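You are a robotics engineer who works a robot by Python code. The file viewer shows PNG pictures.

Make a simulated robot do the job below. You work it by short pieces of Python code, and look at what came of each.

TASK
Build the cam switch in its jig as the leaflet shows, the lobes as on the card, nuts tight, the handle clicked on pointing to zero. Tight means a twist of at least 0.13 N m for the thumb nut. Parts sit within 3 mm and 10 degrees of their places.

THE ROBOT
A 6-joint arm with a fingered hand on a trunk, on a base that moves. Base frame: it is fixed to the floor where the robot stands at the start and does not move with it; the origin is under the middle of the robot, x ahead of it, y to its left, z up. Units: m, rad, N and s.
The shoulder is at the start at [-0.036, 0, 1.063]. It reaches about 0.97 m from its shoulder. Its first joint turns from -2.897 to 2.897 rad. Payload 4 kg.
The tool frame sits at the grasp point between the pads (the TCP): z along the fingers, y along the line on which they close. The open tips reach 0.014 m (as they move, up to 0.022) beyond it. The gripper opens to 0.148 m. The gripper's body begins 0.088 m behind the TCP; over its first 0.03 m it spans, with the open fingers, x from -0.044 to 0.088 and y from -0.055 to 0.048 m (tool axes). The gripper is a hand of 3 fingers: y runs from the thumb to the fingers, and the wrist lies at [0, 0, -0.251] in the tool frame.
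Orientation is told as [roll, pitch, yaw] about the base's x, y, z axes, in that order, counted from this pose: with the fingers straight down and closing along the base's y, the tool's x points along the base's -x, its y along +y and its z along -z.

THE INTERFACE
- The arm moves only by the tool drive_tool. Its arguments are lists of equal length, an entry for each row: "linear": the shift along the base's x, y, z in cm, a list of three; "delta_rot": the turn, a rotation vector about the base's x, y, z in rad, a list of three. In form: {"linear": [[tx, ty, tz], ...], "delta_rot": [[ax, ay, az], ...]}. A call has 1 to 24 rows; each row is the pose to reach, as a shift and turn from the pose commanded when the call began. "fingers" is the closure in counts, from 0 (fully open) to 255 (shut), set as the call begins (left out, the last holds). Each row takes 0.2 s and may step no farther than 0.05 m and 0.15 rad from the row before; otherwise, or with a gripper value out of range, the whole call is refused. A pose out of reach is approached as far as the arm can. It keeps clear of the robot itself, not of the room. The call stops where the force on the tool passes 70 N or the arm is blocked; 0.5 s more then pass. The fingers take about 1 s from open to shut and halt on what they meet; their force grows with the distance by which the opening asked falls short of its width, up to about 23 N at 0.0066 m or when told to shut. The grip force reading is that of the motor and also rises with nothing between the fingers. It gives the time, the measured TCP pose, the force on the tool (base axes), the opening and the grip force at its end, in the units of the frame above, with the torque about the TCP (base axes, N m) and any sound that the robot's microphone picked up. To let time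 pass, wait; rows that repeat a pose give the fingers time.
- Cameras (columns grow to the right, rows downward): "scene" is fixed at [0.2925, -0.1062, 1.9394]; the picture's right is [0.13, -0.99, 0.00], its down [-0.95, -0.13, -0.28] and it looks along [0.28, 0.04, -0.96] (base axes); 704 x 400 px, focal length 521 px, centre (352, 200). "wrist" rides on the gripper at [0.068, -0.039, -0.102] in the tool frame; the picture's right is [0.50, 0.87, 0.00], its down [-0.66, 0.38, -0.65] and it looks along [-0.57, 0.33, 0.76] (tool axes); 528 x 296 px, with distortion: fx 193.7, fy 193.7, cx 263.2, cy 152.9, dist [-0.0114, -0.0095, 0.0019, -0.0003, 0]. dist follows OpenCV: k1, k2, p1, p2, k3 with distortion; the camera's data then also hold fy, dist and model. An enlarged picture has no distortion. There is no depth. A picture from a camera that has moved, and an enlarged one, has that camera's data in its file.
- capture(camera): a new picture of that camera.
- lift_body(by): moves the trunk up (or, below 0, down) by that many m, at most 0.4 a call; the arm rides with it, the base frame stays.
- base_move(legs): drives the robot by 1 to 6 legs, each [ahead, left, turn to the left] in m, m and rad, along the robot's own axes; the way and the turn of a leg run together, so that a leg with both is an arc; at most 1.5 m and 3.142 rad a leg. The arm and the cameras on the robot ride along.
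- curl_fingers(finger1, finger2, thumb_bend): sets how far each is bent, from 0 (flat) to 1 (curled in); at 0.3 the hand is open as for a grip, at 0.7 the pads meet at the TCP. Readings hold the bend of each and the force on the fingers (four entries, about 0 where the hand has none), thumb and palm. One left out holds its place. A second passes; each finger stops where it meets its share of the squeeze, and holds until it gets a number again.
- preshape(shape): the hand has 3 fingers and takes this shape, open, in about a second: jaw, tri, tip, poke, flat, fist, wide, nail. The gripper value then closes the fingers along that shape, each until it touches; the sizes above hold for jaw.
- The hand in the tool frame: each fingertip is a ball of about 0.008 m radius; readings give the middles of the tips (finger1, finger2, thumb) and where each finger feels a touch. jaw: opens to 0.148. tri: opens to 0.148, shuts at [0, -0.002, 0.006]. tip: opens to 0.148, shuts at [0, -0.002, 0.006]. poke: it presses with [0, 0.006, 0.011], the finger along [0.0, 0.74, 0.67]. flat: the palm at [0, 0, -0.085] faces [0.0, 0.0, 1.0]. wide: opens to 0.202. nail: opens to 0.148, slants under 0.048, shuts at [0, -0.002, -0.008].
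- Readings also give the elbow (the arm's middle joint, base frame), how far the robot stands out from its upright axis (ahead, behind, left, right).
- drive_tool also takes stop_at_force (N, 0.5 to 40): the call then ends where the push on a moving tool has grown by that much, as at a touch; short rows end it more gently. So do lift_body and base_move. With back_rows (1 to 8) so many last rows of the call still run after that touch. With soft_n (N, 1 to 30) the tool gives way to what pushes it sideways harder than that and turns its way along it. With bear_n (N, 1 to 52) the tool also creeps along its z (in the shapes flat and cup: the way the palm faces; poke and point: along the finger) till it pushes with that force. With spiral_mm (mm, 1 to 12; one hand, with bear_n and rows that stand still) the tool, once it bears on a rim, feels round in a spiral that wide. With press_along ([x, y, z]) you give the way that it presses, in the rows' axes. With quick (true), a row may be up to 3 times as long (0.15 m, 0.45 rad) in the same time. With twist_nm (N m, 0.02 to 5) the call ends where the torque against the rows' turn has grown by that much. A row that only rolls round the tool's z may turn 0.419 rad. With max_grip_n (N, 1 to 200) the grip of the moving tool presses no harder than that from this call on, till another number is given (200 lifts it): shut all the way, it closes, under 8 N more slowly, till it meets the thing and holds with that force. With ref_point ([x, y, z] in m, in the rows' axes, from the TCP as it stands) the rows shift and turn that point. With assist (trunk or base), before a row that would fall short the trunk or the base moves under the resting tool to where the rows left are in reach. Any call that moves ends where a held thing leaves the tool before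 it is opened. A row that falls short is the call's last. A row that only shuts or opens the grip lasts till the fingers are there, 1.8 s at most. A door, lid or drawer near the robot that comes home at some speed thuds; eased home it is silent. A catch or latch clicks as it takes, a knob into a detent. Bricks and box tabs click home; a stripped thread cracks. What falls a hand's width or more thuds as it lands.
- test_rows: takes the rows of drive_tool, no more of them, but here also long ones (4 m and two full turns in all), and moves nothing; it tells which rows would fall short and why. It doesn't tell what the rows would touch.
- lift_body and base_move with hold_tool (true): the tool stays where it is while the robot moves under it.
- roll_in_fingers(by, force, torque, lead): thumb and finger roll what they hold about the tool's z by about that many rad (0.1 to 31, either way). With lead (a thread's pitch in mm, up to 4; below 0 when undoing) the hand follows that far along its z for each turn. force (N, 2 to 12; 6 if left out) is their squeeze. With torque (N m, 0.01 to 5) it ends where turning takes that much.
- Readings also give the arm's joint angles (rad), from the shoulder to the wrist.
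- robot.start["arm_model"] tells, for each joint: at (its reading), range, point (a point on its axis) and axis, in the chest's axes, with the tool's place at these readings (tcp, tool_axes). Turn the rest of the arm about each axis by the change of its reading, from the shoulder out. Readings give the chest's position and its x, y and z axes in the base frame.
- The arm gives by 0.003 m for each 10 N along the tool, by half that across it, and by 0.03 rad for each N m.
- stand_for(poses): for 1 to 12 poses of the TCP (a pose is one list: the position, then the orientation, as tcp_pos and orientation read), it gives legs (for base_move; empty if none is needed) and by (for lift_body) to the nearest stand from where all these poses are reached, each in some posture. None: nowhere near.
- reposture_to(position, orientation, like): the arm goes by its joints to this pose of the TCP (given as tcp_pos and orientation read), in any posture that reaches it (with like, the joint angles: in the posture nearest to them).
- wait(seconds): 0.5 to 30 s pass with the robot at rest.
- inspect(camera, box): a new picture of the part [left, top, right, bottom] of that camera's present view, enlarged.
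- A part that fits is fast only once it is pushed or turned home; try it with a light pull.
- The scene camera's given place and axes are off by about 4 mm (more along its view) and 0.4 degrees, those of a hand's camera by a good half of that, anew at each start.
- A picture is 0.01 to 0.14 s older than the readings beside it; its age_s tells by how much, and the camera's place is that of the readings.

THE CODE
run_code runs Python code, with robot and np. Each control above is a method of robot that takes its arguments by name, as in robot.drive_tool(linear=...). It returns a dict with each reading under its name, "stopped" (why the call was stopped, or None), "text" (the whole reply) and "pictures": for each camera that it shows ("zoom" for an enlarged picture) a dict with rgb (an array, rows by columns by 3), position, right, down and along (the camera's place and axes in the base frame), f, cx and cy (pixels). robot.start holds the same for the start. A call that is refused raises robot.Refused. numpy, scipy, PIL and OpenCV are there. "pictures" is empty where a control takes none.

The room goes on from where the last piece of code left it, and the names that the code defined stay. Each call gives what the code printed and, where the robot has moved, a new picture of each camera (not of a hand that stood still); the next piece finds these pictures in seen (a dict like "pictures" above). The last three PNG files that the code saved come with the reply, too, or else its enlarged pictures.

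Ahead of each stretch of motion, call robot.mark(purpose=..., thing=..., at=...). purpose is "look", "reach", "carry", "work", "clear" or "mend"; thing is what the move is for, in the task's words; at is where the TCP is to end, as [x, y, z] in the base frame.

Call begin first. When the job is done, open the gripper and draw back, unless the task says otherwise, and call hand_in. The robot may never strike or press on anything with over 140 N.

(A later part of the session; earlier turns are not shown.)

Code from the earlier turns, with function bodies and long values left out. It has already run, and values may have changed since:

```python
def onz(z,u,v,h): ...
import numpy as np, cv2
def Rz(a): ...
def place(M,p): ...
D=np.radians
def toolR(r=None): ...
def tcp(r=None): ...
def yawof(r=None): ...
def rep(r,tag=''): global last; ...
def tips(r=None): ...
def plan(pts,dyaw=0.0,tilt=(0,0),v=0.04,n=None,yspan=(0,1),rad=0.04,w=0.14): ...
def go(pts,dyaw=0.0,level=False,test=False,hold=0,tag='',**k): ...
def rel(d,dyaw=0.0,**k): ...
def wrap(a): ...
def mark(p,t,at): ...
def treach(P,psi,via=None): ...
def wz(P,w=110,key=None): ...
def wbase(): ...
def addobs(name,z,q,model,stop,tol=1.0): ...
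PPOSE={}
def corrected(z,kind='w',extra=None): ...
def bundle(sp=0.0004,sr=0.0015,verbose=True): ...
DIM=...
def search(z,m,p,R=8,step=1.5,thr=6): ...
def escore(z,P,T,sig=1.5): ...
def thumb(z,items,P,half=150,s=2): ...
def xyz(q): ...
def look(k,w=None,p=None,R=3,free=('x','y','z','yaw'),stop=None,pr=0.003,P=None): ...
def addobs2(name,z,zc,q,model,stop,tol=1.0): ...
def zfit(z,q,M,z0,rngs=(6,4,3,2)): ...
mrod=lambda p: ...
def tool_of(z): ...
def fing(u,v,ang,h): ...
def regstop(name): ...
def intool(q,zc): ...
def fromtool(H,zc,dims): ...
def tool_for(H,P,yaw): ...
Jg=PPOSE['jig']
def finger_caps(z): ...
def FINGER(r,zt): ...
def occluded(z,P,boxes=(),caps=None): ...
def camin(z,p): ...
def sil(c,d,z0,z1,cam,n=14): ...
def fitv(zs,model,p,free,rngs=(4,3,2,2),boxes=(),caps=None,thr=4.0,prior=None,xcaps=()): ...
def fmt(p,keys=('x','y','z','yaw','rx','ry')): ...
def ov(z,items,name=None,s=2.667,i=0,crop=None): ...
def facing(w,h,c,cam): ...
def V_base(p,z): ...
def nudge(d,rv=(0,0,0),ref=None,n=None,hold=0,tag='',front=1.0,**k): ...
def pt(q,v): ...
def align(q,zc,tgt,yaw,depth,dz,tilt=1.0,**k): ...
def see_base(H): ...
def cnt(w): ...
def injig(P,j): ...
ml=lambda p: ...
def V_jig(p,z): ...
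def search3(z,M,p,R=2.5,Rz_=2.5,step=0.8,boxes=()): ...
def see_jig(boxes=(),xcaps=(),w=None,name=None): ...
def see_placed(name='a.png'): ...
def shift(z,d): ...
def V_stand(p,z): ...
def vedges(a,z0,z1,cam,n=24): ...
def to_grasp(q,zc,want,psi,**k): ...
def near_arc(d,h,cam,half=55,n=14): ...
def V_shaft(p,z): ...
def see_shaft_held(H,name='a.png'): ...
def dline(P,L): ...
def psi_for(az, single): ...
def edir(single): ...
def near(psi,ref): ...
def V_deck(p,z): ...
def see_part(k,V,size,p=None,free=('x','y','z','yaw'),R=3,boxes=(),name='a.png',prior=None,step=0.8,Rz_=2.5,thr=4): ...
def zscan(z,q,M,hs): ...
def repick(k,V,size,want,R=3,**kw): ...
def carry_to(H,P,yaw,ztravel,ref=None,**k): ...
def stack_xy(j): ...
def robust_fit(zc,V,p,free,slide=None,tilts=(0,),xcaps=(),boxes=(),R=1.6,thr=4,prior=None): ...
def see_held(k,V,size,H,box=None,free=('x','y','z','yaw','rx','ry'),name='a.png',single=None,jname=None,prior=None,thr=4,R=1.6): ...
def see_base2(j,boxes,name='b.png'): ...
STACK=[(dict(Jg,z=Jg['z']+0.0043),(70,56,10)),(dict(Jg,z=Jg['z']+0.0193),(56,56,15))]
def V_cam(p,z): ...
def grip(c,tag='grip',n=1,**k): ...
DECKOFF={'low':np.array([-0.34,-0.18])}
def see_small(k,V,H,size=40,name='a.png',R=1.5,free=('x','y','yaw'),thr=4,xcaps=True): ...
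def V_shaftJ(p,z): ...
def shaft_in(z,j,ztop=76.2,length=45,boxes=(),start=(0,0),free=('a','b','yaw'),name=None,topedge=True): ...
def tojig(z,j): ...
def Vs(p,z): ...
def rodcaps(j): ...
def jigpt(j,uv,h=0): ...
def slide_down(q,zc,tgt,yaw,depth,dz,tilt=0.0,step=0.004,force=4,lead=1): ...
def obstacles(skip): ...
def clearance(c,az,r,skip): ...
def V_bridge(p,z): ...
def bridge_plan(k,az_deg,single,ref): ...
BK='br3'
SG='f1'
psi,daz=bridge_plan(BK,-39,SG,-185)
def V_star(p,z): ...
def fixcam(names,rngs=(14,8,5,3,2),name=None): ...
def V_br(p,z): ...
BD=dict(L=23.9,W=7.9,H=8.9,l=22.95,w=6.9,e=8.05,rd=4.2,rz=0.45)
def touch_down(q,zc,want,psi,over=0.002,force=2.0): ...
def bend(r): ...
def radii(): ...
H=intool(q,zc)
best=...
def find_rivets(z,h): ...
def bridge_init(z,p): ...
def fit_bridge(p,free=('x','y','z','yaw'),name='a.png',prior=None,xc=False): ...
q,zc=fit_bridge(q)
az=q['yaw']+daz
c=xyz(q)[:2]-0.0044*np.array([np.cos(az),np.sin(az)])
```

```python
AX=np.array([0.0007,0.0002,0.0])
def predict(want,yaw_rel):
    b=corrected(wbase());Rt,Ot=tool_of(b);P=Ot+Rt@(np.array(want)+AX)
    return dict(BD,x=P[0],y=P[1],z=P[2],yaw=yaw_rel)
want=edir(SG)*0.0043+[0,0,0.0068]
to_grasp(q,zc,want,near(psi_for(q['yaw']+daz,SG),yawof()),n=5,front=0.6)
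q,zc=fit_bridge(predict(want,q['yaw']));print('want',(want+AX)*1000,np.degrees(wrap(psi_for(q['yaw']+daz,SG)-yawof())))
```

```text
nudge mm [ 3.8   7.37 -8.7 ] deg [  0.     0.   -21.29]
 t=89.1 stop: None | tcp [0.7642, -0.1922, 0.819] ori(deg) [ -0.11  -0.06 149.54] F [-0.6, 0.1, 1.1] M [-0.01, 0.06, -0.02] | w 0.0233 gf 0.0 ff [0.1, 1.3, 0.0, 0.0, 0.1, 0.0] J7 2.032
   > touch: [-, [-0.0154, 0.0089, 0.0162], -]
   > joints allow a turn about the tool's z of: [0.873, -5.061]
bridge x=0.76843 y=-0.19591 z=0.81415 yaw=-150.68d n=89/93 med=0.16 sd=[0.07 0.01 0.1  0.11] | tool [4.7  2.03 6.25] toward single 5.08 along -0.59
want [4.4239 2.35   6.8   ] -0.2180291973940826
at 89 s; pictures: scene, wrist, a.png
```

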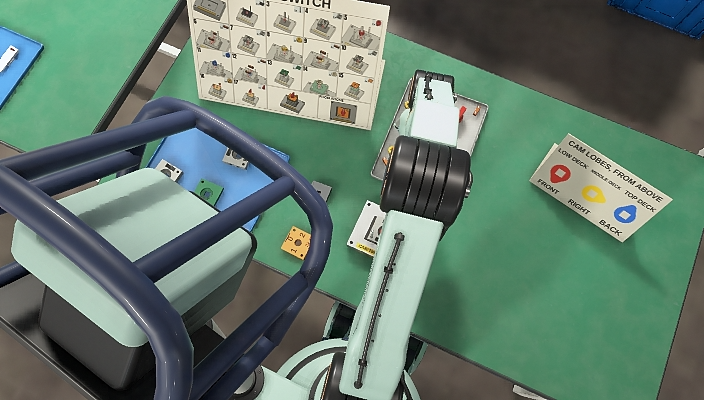

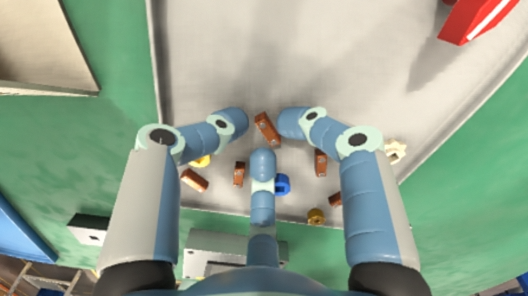

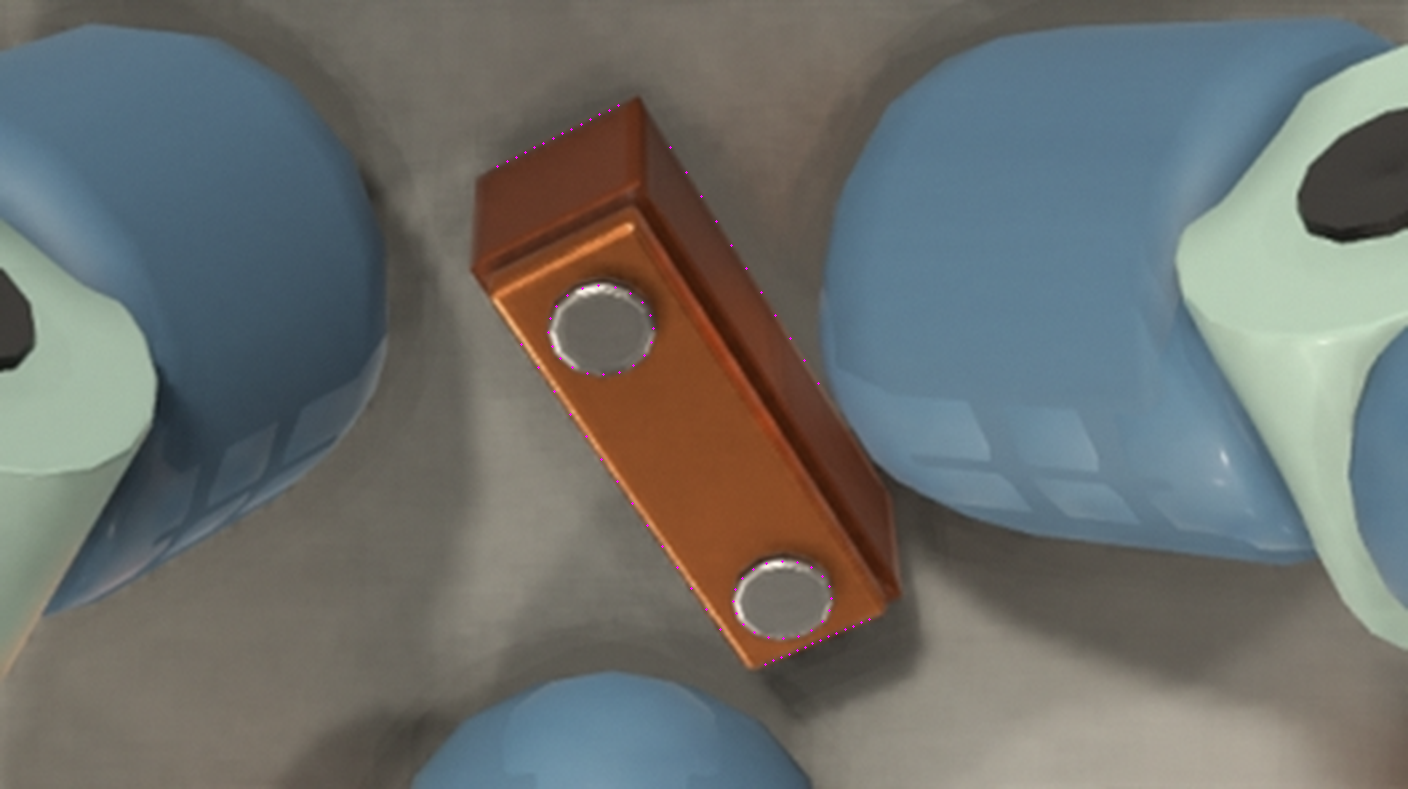

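```python
H=intool(q,zc)
rep(robot.drive_tool(linear=[[0,0,0.03]]*6,delta_rot=[[0,0,0]]*6,fingers=255,max_grip_n=4),'grip');print(tips(),radii())
q,zc=fit_bridge(H,free=('x','y','z','yaw','rx','ry'),prior={'rx':0.1,'ry':0.1})
```

```text
grip t=91.0 stop: None | tcp [0.7643, -0.1922, 0.8194] ori(deg) [ -0.11  -0.06 149.66] F [-0.3, 0.8, -0.3] M [0.01, 0.01, -0.01] | w 0.0081 gf 4.2 ff [5.3, 2.8, 0.0, 0.1, 2.8, 0.0] J7 2.032
   > mean force: [0.03, 0.17, 0.86]
   > touch: [[0.0081, 0.0039, 0.0076], [-0.004, 0.0077, 0.0064], [0.0051, -0.0066, 0.0078]]
   > joints allow a turn about the tool's z of: [0.873, -5.061]
[[ 12.1   7.    5.8]
 [ -9.4   4.6   5.2]
 [ -0.1 -10.2   4.7]] [14.  10.4 10.2]
bridge x=0.76891 y=-0.19571 z=0.81446 yaw=-153.45d rx=0.57d ry=0.22d n=60/63 med=0.15 sd=[0.08 0.02 0.13 0.19 0.27 0.22] | tool [4.92 1.57 6.41] toward single 5.05 along -1.10
at 91 s; pictures: scene, wrist, a.png
```

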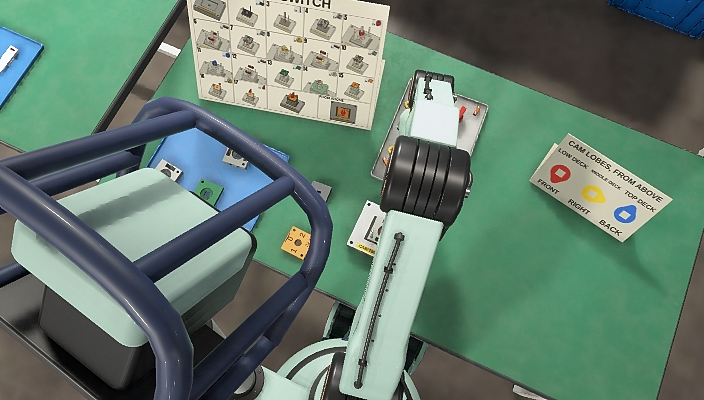

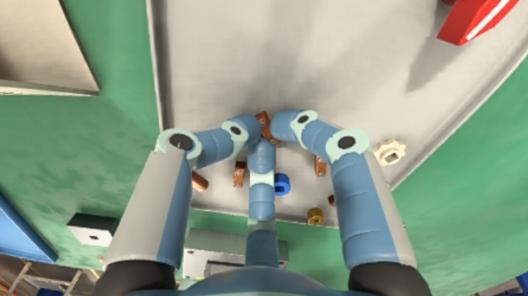

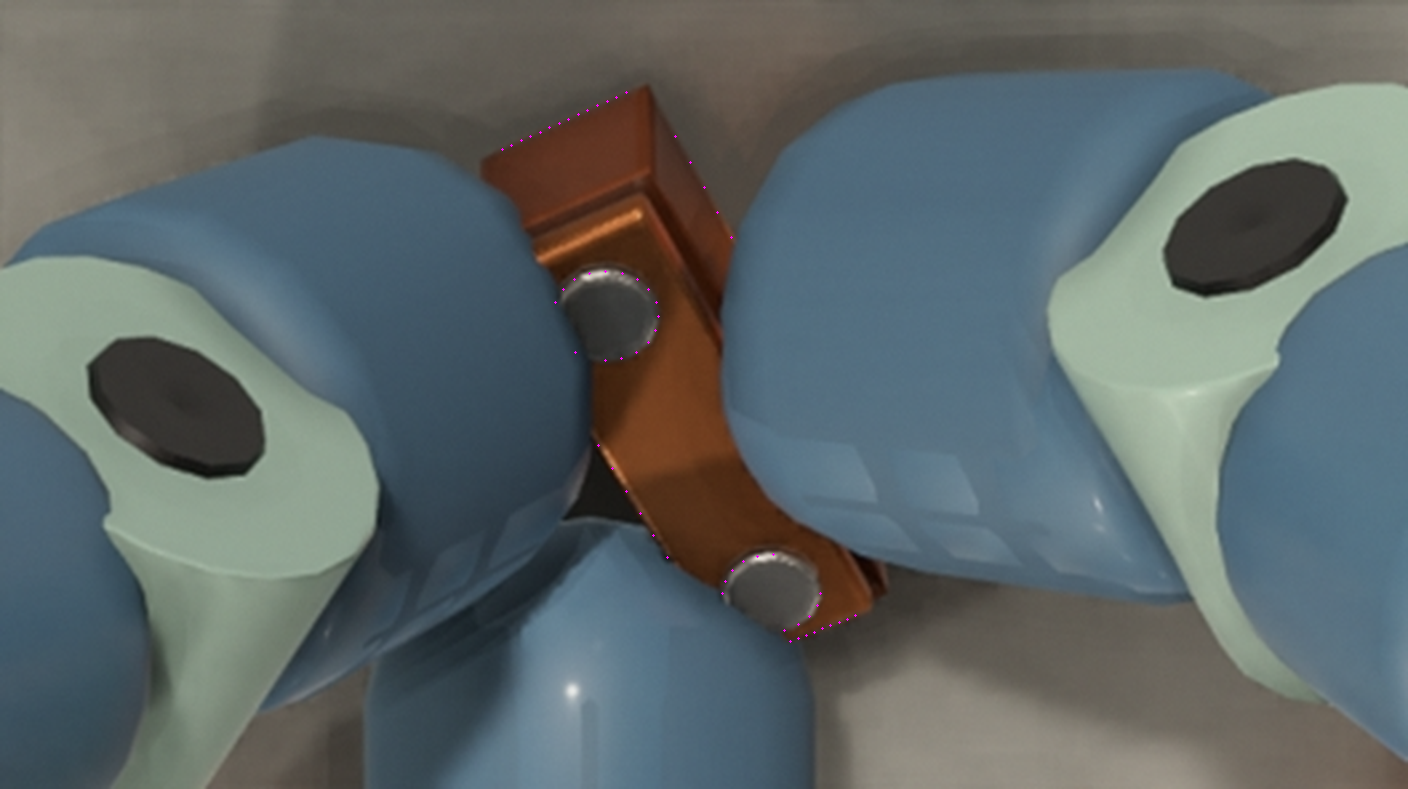

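```python
H=intool(q,zc)
mark('carry','contact bridge',tcp()+[0,0,0.012])
nudge([0,0,0.012],n=2);print(tips(),radii())
q,zc=fit_bridge(H,free=('x','y','z','yaw','rx','ry'),prior={'rx':0.1,'ry':0.1})
```

```text
nudge mm [ 0.  0. 12.] deg [0. 0. 0.]
 t=91.8 stop: None | tcp [0.7648, -0.1919, 0.8321] ori(deg) [ -0.11  -0.06 149.66] F [0.8, -0.1, -0.2] M [0.01, 0.0, -0.01] | w 0.0081 gf 3.7 ff [5.2, 2.4, 0.0, 0.1, 2.7, 0.0] J7 2.03
   > touch: [[0.0083, 0.0036, 0.0064], [-0.0041, 0.008, 0.0069], [0.0049, -0.0071, 0.0068]]
   > joints allow a turn about the tool's z of: [0.873, -5.061]
[[ 12.1   7.    5.8]
 [ -9.4   4.6   5.2]
 [ -0.1 -10.2   4.7]] [14.  10.4 10.2]
bridge x=0.76924 y=-0.19583 z=0.82608 yaw=-152.64d rx=1.55d ry=-0.27d n=61/67 med=0.14 sd=[0.08 0.02 0.14 0.2  0.28 0.21] | tool [4.96 1.72 6.77] toward single 5.16 along -0.99
at 92 s; pictures: scene, wrist, a.png
```

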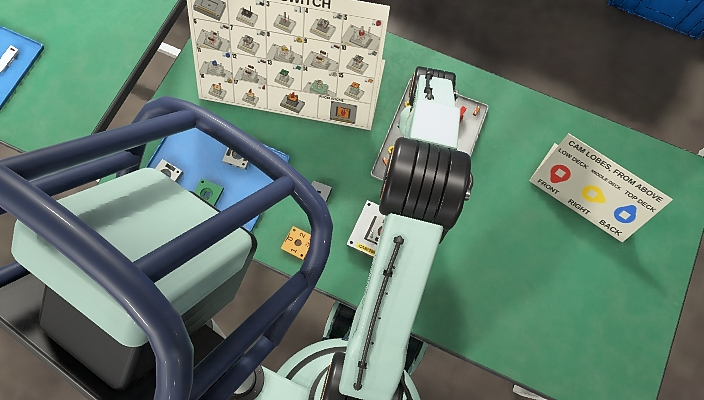

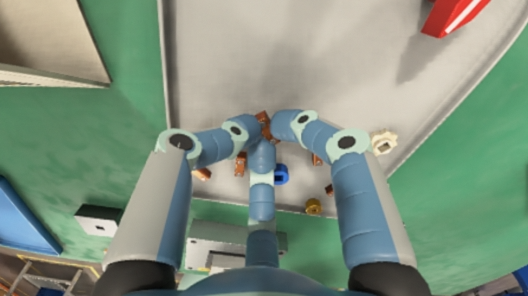

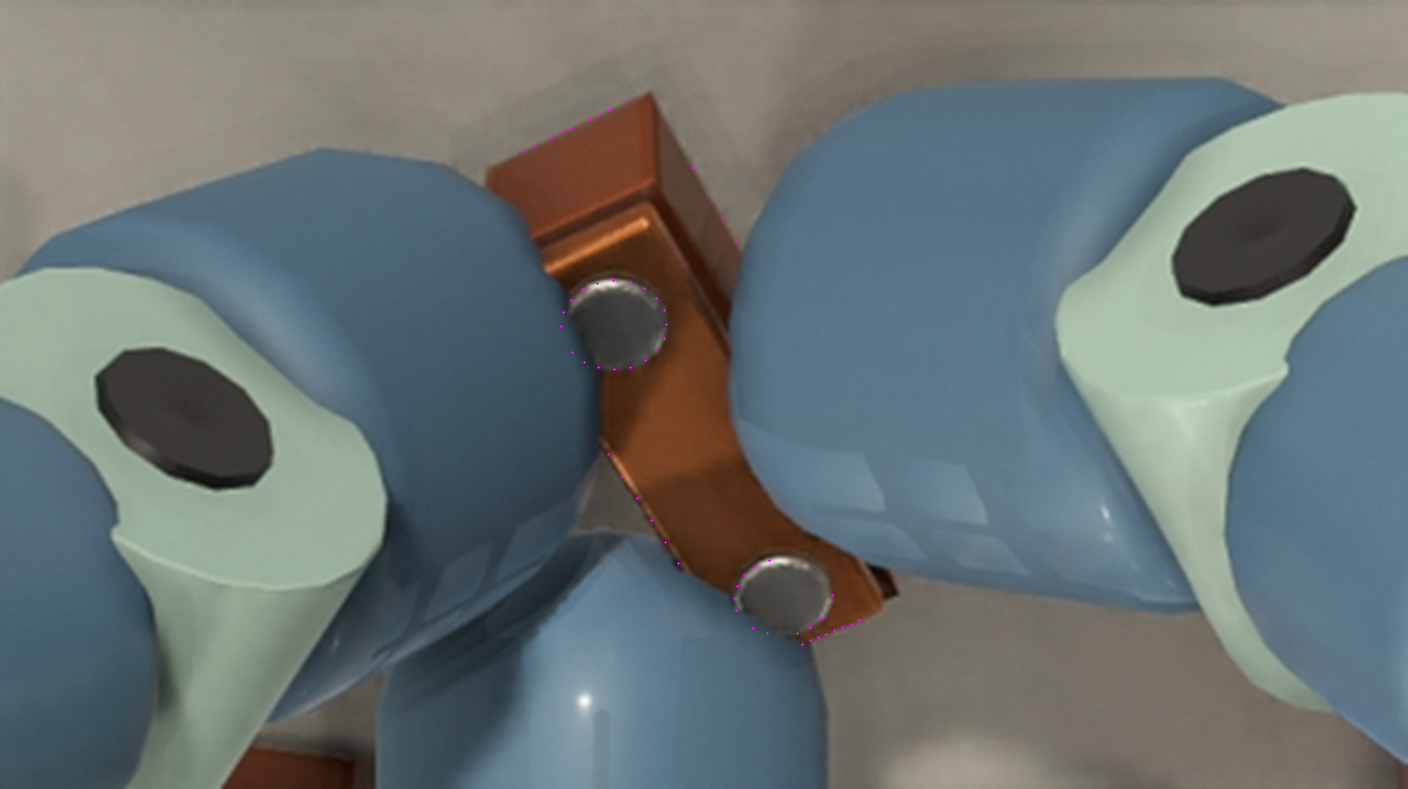

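```python
LEVEL={'low':19.4,'mid':34.4,'top':49.4}
H=intool(q,zc);DK='low';SIDE=1
def slot_pt(j,dk,side,h=0,out=0): return jigpt(j,DECKOFF[dk]+[0,side*(21+out)],LEVEL[dk]+h)
def slot_yaw(j,side): return j['yaw']+side*np.pi/2-daz
tg=slot_pt(Jg,DK,SIDE,9.3,1.0)
mark('carry','contact bridge',tg+[0,0,0.006])
carry_to(H,[tg[0],tg[1],0.9215],slot_yaw(Jg,SIDE),0.93,rad=0.05)
q,zc=fit_bridge(H,free=('x','y','z','yaw','rx','ry'),prior={'rx':0.1,'ry':0.1})
j,zJ=see_jig(STACK,rodcaps(Jg),name='b.png');print('in jig',injig(xyz(q),j),np.degrees(wrap(q['yaw']-slot_yaw(j,SIDE))))
```

```text
to [ 0.5591 -0.1528  0.9283] 195.39852756219327
 t=94.6 stop: None | tcp [0.5596, -0.1536, 0.9288] ori(deg) [   0.4    -0.06 -164.95] F [0.6, -0.3, -1.0] M [0.0, 0.01, 0.0] | w 0.0075 gf 4.2 ff [4.2, 2.2, 0.0, 0.0, 2.3, 0.0] J7 1.328
   > touch: [[0.0073, 0.0045, 0.008], [-0.0033, 0.0049, 0.0072], [0.0041, -0.006, 0.0068]]
   > joints allow a turn about the tool's z of: [1.571, -4.189]
bridge x=0.56475 y=-0.15507 z=0.92118 yaw=-108.22d rx=2.91d ry=1.86d n=55/59 med=0.08 sd=[0.06 0.06 0.13 0.18 0.18 0.25] | tool [4.97 1.65 7.47] toward single 5.13 along -1.05
jig x=0.54444 y=-0.14645 z=0.82645 yaw=-106.88d n=160/160 med=0.08 sd=[0.05 0.03 0.16 0.05]
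in jig [ 2.35 21.93 94.72] -1.3338242306534944
at 95 s; pictures: scene, wrist, a.png, b.png
```

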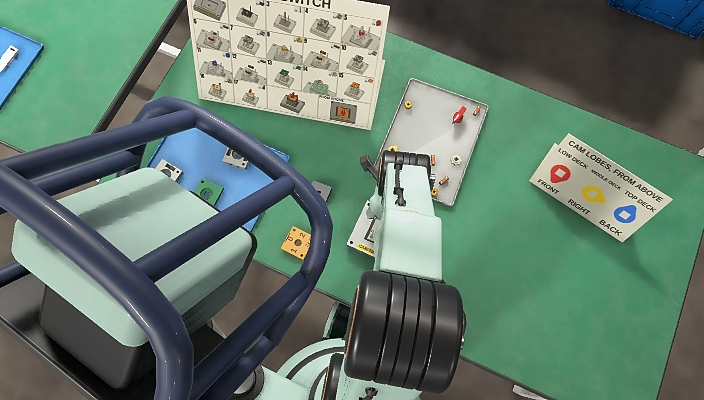

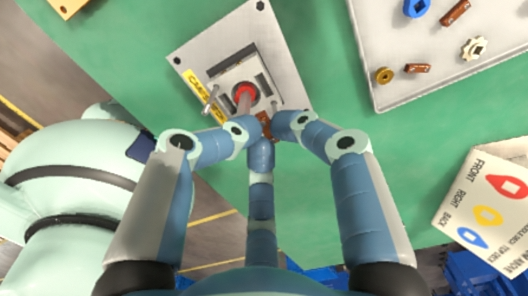

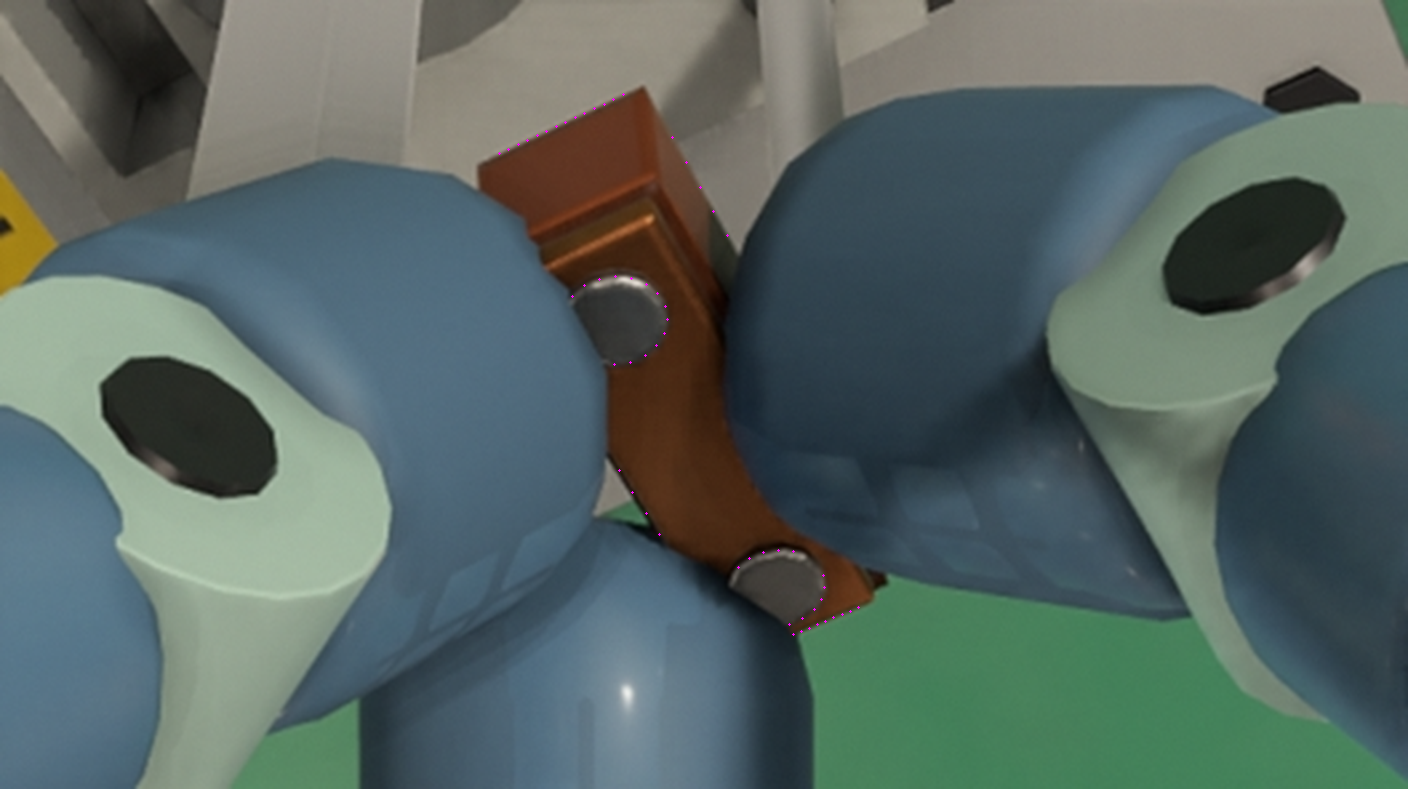

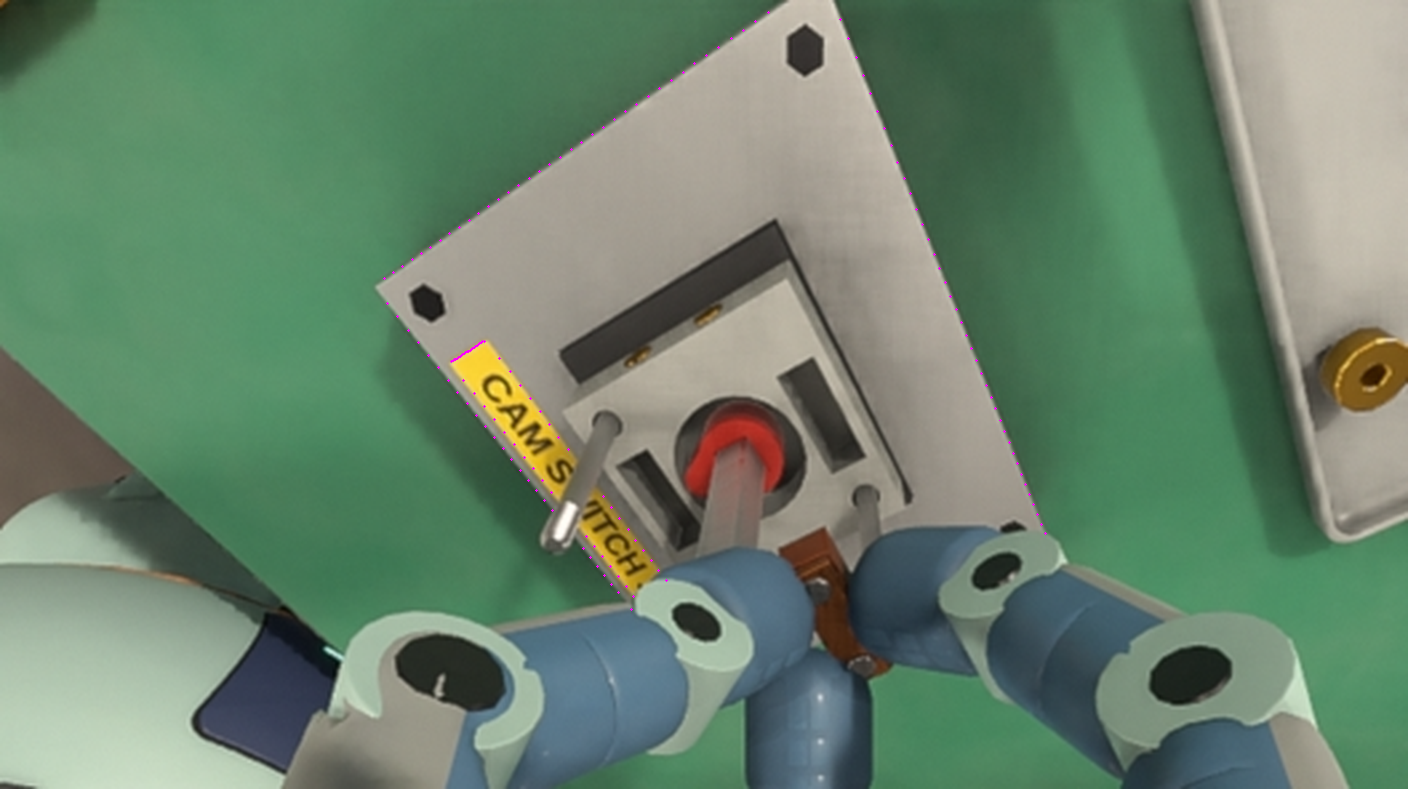

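```python
def see_deck(dk,j,free=('x','y','z','yaw'),name=None,held=None,w=None,prior=None):
    p=dict(DIM['deckC'],yaw=j['yaw']+DECKYAW.get(dk,0));p['x'],p['y'],p['z']=jigpt(j,DECKOFF[dk],LEVEL[dk])
    b=wbase();zc=corrected(wz(xyz(p),w or float(np.clip(0.085/((xyz(p)-b['position'])@b['along'])*193.7*1.6,88,400))))
    q=fitv(zc,V_deck,p,free,rngs=(4,3,2,2),xcaps=rodcaps(j),boxes=[held] if held else (),prior=prior)
    print('deck',fmt(q),'in jig',injig(xyz(q),j),round(np.degrees(q['yaw']-j['yaw']),2))
    if name: ov(zc,[(V_deck,q)],name)
    return q,zc
DECKYAW={}
qd,zd=see_deck(DK,j);DECKOFF[DK]=injig(xyz(qd),j)[:2];DECKYAW[DK]=qd['yaw']-j['yaw']
H=intool(q,zc);gap=pt(q,(0,0,-9.3))[2]-qd['z']
align(q,zc,slot_pt(j,DK,SIDE,0,0.7),slot_yaw(j,SIDE)+DECKYAW[DK],9.3,-(gap-0.003),n=6,front=0.17,max_grip_n=3)
def see_both(H,name='a.png'):
    q,zc=fit_bridge(H,free=('x','y','z','yaw','rx','ry'),prior={'rx':0.1,'ry':0.1},xc=True,name=name)
    j,zJ=see_jig(STACK,rodcaps(Jg));qd,zd=see_deck(DK,j,name='b.png',held=(q,(24,8,9.3)),prior={'z':0.0005})
    e=injig(pt(q,(0,0,-9.3)),qd)-[0,21*SIDE,0];e2=injig(pt(q,(0,0,-9.3)),j)-np.r_[DECKOFF[DK]+[0,21*SIDE],LEVEL[DK]]
    print('bottom from slot (by deck)',e,'(by jig)',e2,'yaw',round(np.degrees(wrap(q['yaw']-slot_yaw(qd,SIDE))),2));print(tips(),radii())
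    return q,zc,qd,j
q,zc,qd,j=see_both(H)
```

```text
deck x=0.54457 y=-0.14607 z=0.84535 yaw=-106.43d n=210/211 med=0.12 sd=[0.04 0.03 0.11 0.04] in jig [-0.4   0.01 18.89] 0.46
nudge mm [  0.34   2.9  -63.73] deg [-2.91 -1.86  1.79]
 t=96.2 stop: None | tcp [0.5594, -0.1499, 0.8637] ori(deg) [   3.55    1.09 -163.29] F [0.0, 0.1, -0.7] M [-0.01, 0.03, -0.02] | w 0.0084 gf 2.6 ff [3.9, 1.9, 0.0, 0.0, 2.2, 0.0] J7 1.51
   > touch: [[0.008, 0.0029, 0.0079], [-0.0031, 0.0074, 0.0081], [0.0053, -0.0068, 0.0075]]
   > joints allow a turn about the tool's z of: [1.396, -4.538]
bridge x=0.56506 y=-0.15147 z=0.85668 yaw=-104.43d rx=1.55d ry=0.33d n=59/65 med=0.16 sd=[0.07 0.09 0.16 0.21 0.23 0.24] | tool [5.21 1.3  7.51] toward single 5.16 along -1.48
jig x=0.54448 y=-0.14653 z=0.82602 yaw=-106.93d n=127/128 med=0.07 sd=[0.05 0.03 0.12 0.04]
deck x=0.54464 y=-0.14607 z=0.84523 yaw=-106.56d n=66/69 med=0.07 sd=[0.07 0.06 0.16 0.07] in jig [-0.49  0.02 19.21] 0.37
bottom from slot (by deck) [-0.86 -0.01  2.15] (by jig) [-1.09  0.    1.96] yaw 2.13
[[ 13.1   7.1   6.3]
 [ -8.5   3.7   5.8]
 [  0.  -10.3   4.7]] [14.9  9.2 10.3]
at 96 s; pictures: scene, wrist, a.png, b.png
```

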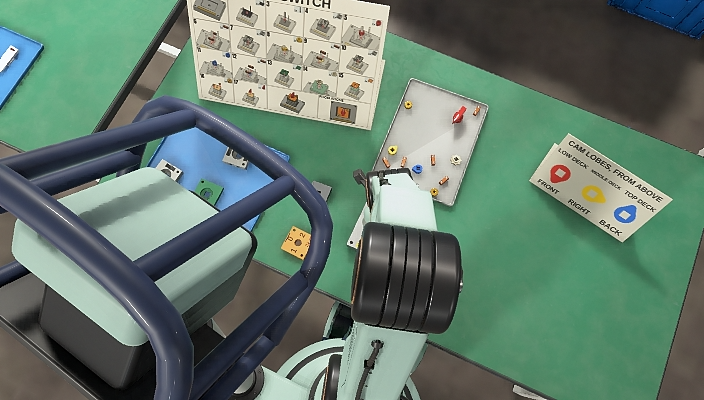

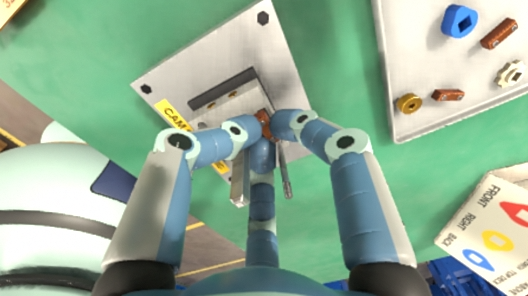

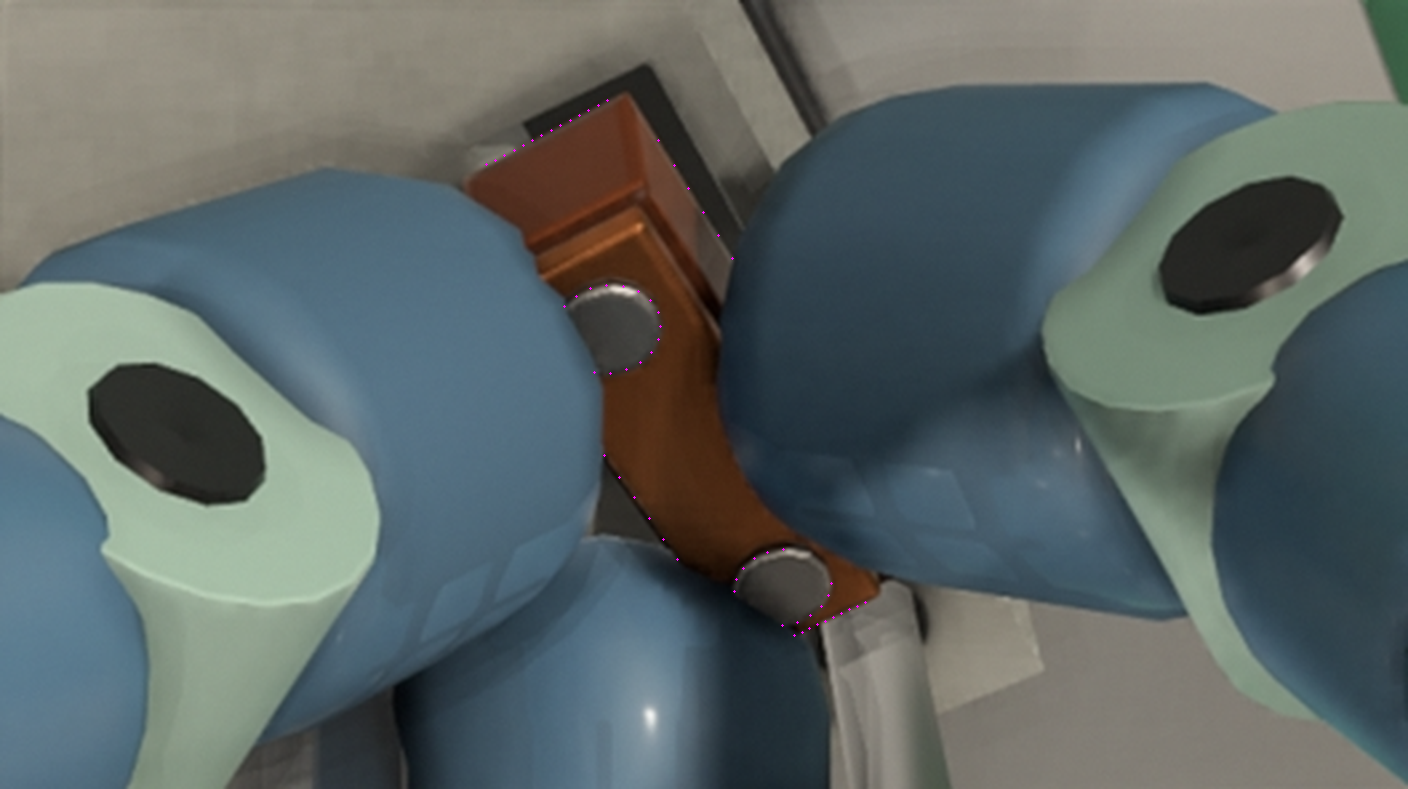

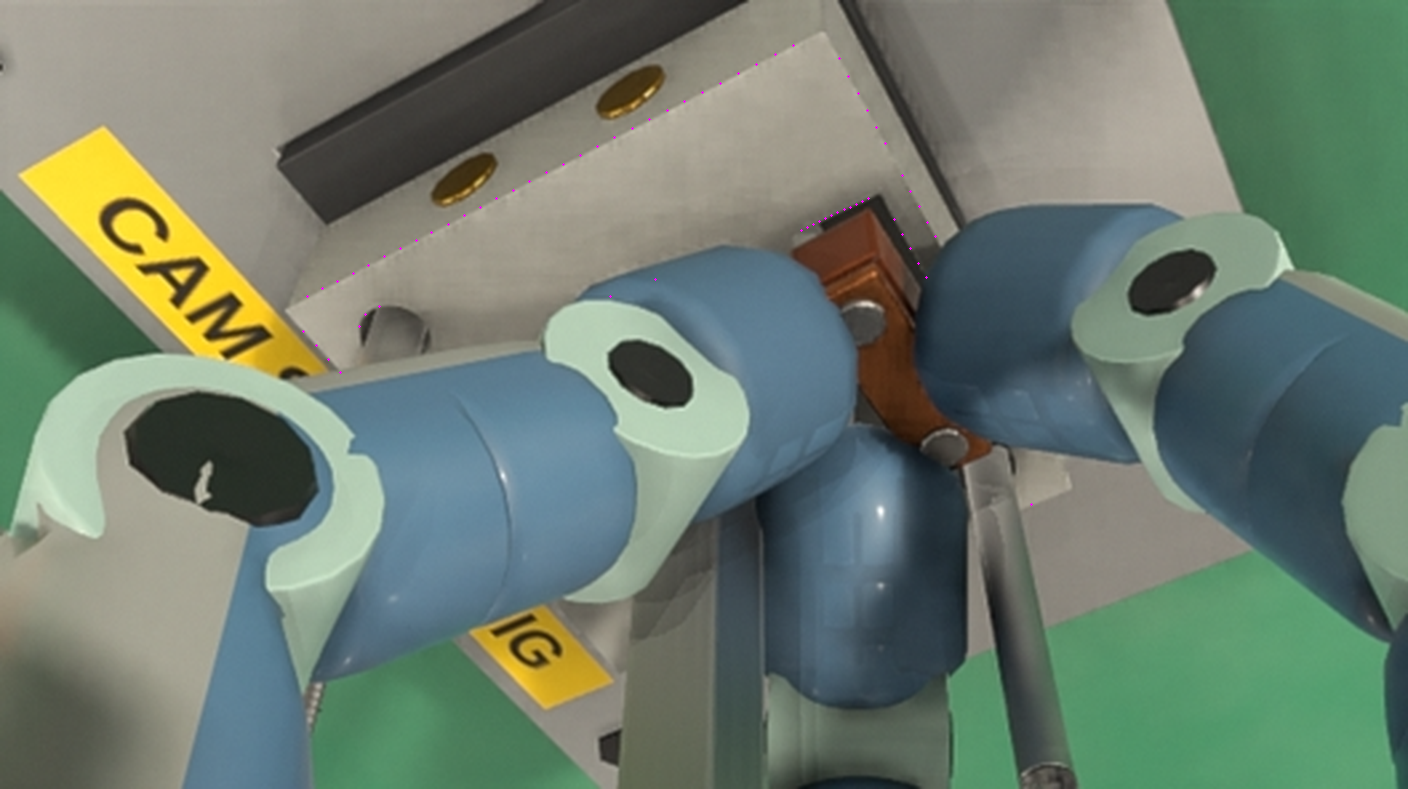

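```python
import inspect as _i
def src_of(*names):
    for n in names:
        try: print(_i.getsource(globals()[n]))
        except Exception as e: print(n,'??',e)
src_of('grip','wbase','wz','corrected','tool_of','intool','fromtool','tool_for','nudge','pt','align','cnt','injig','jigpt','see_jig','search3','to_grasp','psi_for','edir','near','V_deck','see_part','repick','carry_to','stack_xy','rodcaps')
```

```text
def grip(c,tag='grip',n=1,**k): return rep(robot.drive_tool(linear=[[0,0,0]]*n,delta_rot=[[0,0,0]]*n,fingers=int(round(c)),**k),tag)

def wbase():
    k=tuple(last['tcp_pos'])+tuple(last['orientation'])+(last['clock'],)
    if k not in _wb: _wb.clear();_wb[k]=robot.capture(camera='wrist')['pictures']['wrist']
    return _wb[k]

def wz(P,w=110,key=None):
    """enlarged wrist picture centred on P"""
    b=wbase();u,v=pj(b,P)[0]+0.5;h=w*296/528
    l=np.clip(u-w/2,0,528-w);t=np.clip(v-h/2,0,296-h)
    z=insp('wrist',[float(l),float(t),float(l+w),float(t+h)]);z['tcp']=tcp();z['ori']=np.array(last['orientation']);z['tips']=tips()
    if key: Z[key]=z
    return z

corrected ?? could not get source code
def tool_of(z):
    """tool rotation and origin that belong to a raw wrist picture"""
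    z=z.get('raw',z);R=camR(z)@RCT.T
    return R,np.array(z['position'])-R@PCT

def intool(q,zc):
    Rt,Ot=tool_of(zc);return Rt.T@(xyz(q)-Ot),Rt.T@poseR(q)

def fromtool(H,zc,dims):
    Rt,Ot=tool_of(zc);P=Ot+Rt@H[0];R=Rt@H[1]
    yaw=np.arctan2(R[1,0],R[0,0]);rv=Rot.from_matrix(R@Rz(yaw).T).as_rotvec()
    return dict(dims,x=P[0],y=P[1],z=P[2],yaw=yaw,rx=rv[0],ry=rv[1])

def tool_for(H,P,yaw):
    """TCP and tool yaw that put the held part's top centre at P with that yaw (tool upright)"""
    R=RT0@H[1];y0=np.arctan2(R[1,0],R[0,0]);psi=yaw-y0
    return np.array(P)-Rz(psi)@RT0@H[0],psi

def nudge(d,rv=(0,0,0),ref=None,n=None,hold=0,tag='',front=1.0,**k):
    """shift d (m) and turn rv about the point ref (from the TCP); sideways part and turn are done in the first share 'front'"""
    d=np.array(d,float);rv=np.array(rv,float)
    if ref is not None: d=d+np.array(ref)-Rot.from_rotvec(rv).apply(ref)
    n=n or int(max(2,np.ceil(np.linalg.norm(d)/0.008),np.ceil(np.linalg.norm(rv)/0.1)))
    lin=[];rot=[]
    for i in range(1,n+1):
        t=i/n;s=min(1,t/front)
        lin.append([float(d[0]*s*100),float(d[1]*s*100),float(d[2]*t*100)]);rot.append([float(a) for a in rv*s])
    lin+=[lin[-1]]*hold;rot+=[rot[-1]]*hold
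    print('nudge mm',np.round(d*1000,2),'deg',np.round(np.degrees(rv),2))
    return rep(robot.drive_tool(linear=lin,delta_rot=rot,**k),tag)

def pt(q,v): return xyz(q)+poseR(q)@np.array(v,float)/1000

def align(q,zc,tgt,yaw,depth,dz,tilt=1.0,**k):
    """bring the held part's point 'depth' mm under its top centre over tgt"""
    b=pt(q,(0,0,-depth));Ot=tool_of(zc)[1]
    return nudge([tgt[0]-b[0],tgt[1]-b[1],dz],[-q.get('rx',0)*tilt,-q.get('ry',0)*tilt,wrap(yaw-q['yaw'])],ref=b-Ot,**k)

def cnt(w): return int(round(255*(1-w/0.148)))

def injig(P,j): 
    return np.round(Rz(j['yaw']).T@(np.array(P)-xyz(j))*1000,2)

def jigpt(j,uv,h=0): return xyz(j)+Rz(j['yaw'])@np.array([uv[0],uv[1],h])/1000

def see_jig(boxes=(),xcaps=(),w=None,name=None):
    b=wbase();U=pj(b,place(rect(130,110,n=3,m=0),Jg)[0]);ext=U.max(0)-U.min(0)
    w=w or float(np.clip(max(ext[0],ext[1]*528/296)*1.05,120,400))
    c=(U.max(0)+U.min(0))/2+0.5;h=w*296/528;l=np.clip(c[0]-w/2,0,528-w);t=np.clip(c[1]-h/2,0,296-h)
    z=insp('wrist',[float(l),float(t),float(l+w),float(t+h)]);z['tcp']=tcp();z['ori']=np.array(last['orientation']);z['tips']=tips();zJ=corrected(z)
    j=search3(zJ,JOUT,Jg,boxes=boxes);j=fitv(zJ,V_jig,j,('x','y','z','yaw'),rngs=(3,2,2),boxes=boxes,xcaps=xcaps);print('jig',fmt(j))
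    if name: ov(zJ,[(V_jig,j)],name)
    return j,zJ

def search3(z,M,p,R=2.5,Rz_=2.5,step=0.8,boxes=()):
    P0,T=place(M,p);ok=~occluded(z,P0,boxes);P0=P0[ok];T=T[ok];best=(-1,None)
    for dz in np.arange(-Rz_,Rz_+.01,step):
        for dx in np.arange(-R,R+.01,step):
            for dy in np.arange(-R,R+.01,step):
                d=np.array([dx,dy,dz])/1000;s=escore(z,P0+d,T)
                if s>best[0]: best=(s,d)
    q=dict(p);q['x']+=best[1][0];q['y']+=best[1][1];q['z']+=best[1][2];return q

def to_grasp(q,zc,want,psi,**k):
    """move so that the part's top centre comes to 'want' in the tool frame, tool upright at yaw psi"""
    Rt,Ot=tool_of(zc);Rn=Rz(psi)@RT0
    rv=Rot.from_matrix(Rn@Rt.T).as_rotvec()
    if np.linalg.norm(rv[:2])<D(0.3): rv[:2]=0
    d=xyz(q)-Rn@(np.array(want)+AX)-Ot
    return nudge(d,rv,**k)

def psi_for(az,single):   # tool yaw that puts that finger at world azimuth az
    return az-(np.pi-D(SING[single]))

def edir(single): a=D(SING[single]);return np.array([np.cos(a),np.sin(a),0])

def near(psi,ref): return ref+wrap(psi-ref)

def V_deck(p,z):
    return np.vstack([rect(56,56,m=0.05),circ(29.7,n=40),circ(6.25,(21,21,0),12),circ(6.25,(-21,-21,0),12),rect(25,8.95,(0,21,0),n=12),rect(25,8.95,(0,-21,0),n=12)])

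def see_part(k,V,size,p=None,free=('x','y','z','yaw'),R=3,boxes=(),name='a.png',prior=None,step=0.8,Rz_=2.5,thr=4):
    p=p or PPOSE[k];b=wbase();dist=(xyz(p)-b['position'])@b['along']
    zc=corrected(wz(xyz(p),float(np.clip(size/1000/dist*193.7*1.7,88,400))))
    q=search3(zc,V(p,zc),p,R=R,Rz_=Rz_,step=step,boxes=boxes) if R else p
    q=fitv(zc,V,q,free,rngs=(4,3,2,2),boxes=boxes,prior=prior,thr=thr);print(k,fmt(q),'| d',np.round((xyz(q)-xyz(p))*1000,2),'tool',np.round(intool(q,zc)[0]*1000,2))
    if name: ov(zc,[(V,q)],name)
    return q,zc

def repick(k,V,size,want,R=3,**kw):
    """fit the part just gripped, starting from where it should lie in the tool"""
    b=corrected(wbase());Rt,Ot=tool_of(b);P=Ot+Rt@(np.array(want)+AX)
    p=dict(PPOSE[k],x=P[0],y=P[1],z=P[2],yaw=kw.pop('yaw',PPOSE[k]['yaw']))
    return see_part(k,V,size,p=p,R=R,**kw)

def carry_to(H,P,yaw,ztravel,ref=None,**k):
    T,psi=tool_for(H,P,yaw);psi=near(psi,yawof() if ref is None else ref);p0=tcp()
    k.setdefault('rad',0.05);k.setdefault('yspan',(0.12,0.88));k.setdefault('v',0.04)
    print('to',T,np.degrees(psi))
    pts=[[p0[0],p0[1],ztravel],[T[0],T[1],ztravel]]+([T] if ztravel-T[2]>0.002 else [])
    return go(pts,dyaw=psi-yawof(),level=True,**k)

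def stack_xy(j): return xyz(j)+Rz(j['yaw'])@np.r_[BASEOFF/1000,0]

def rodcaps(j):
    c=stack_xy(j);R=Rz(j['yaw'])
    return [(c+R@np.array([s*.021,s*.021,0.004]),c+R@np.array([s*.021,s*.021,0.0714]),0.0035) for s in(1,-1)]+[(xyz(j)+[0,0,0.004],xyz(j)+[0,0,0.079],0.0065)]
at 96 s; pictures: none, as the robot has not moved
```

```python
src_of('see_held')
H=intool(q,zc) if isinstance(q,dict) and 'L' in q else H
print(type(q),H)
```

```text
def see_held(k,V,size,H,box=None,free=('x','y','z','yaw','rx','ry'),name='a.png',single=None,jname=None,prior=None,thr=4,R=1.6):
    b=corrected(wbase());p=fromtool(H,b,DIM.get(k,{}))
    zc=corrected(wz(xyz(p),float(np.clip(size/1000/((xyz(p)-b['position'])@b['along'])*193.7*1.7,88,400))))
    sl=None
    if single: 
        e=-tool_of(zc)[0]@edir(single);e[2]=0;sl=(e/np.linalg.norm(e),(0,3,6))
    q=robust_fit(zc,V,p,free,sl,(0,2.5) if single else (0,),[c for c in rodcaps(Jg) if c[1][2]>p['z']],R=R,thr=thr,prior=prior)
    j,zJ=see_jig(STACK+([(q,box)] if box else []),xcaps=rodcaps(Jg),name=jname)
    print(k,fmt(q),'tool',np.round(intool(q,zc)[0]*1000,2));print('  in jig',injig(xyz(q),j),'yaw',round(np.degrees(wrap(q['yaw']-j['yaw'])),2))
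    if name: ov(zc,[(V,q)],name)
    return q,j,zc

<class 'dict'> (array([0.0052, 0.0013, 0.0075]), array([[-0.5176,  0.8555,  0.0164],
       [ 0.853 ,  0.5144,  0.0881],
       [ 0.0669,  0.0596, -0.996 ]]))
at 96 s; pictures: none, as the robot has not moved
```

```python
q,zc,qd,j=see_both(H);H=intool(q,zc)
tg=jigpt(qd,[0,21*SIDE]);mark('carry','bridge',tcp()+[0,0,-0.004])
align(q,zc,tg,slot_yaw(qd,SIDE),9.3,-0.0007,tilt=1.0,n=2)
q,zc,qd,j=see_both(H);H=intool(q,zc)
```

```text
bridge x=0.56506 y=-0.15148 z=0.85668 yaw=-104.43d rx=1.60d ry=0.30d n=58/64 med=0.16 sd=[0.07 0.09 0.16 0.2  0.19 0.24] | tool [5.2  1.31 7.51] toward single 5.16 along -1.47
jig x=0.54448 y=-0.14653 z=0.82603 yaw=-106.92d n=127/128 med=0.07 sd=[0.05 0.03 0.12 0.04]
deck x=0.54464 y=-0.14607 z=0.84522 yaw=-106.56d n=66/68 med=0.07 sd=[0.07 0.06 0.16 0.07] in jig [-0.49  0.02 19.19] 0.36
bottom from slot (by deck) [-0.86 -0.01  2.16] (by jig) [-1.08 -0.01  1.96] yaw 2.12
[[ 13.1   7.1   6.3]
 [ -8.5   3.7   5.8]
 [  0.  -10.3   4.7]] [14.9  9.2 10.3]
nudge mm [-0.32 -0.16 -0.74] deg [-1.6  -0.3  -2.12]
 t=97.0 stop: None | tcp [0.5592, -0.1498, 0.8639] ori(deg) [   4.98    0.92 -165.36] F [0.9, 0.3, 1.4] M [0.03, 0.01, -0.01] | w 0.0084 gf 3.0 ff [3.9, 1.8, 0.0, 0.1, 2.2, 0.0] J7 1.637
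   > touch: [[0.0076, 0.0041, 0.0084], [-0.0026, 0.007, 0.0076], [0.0053, -0.0072, 0.0069]]
   > joints allow a turn about the tool's z of: [1.396, -4.538]
bridge x=0.56702 y=-0.15001 z=0.85786 yaw=-106.44d rx=0.25d ry=-0.07d n=60/65 med=0.16 sd=[0.07 0.09 0.16 0.19 0.18 0.23] | tool [5.21 1.3  7.5 ] toward single 5.17 along -1.48
jig x=0.54677 y=-0.14496 z=0.82690 yaw=-106.88d n=123/127 med=0.08 sd=[0.05 0.03 0.12 0.04]
deck x=0.54684 y=-0.14446 z=0.84612 yaw=-106.55d n=62/68 med=0.11 sd=[0.08 0.07 0.2  0.07] in jig [-0.5  -0.08 19.22] 0.33
bottom from slot (by deck) [-0.47 -0.07  2.44] (by jig) [-0.69 -0.16  2.26] yaw 0.12
[[ 13.1   7.1   6.3]
 [ -8.5   3.7   5.8]
 [  0.  -10.3   4.7]] [14.9  9.2 10.3]
at 97 s; pictures: scene, wrist, a.png, b.png
```

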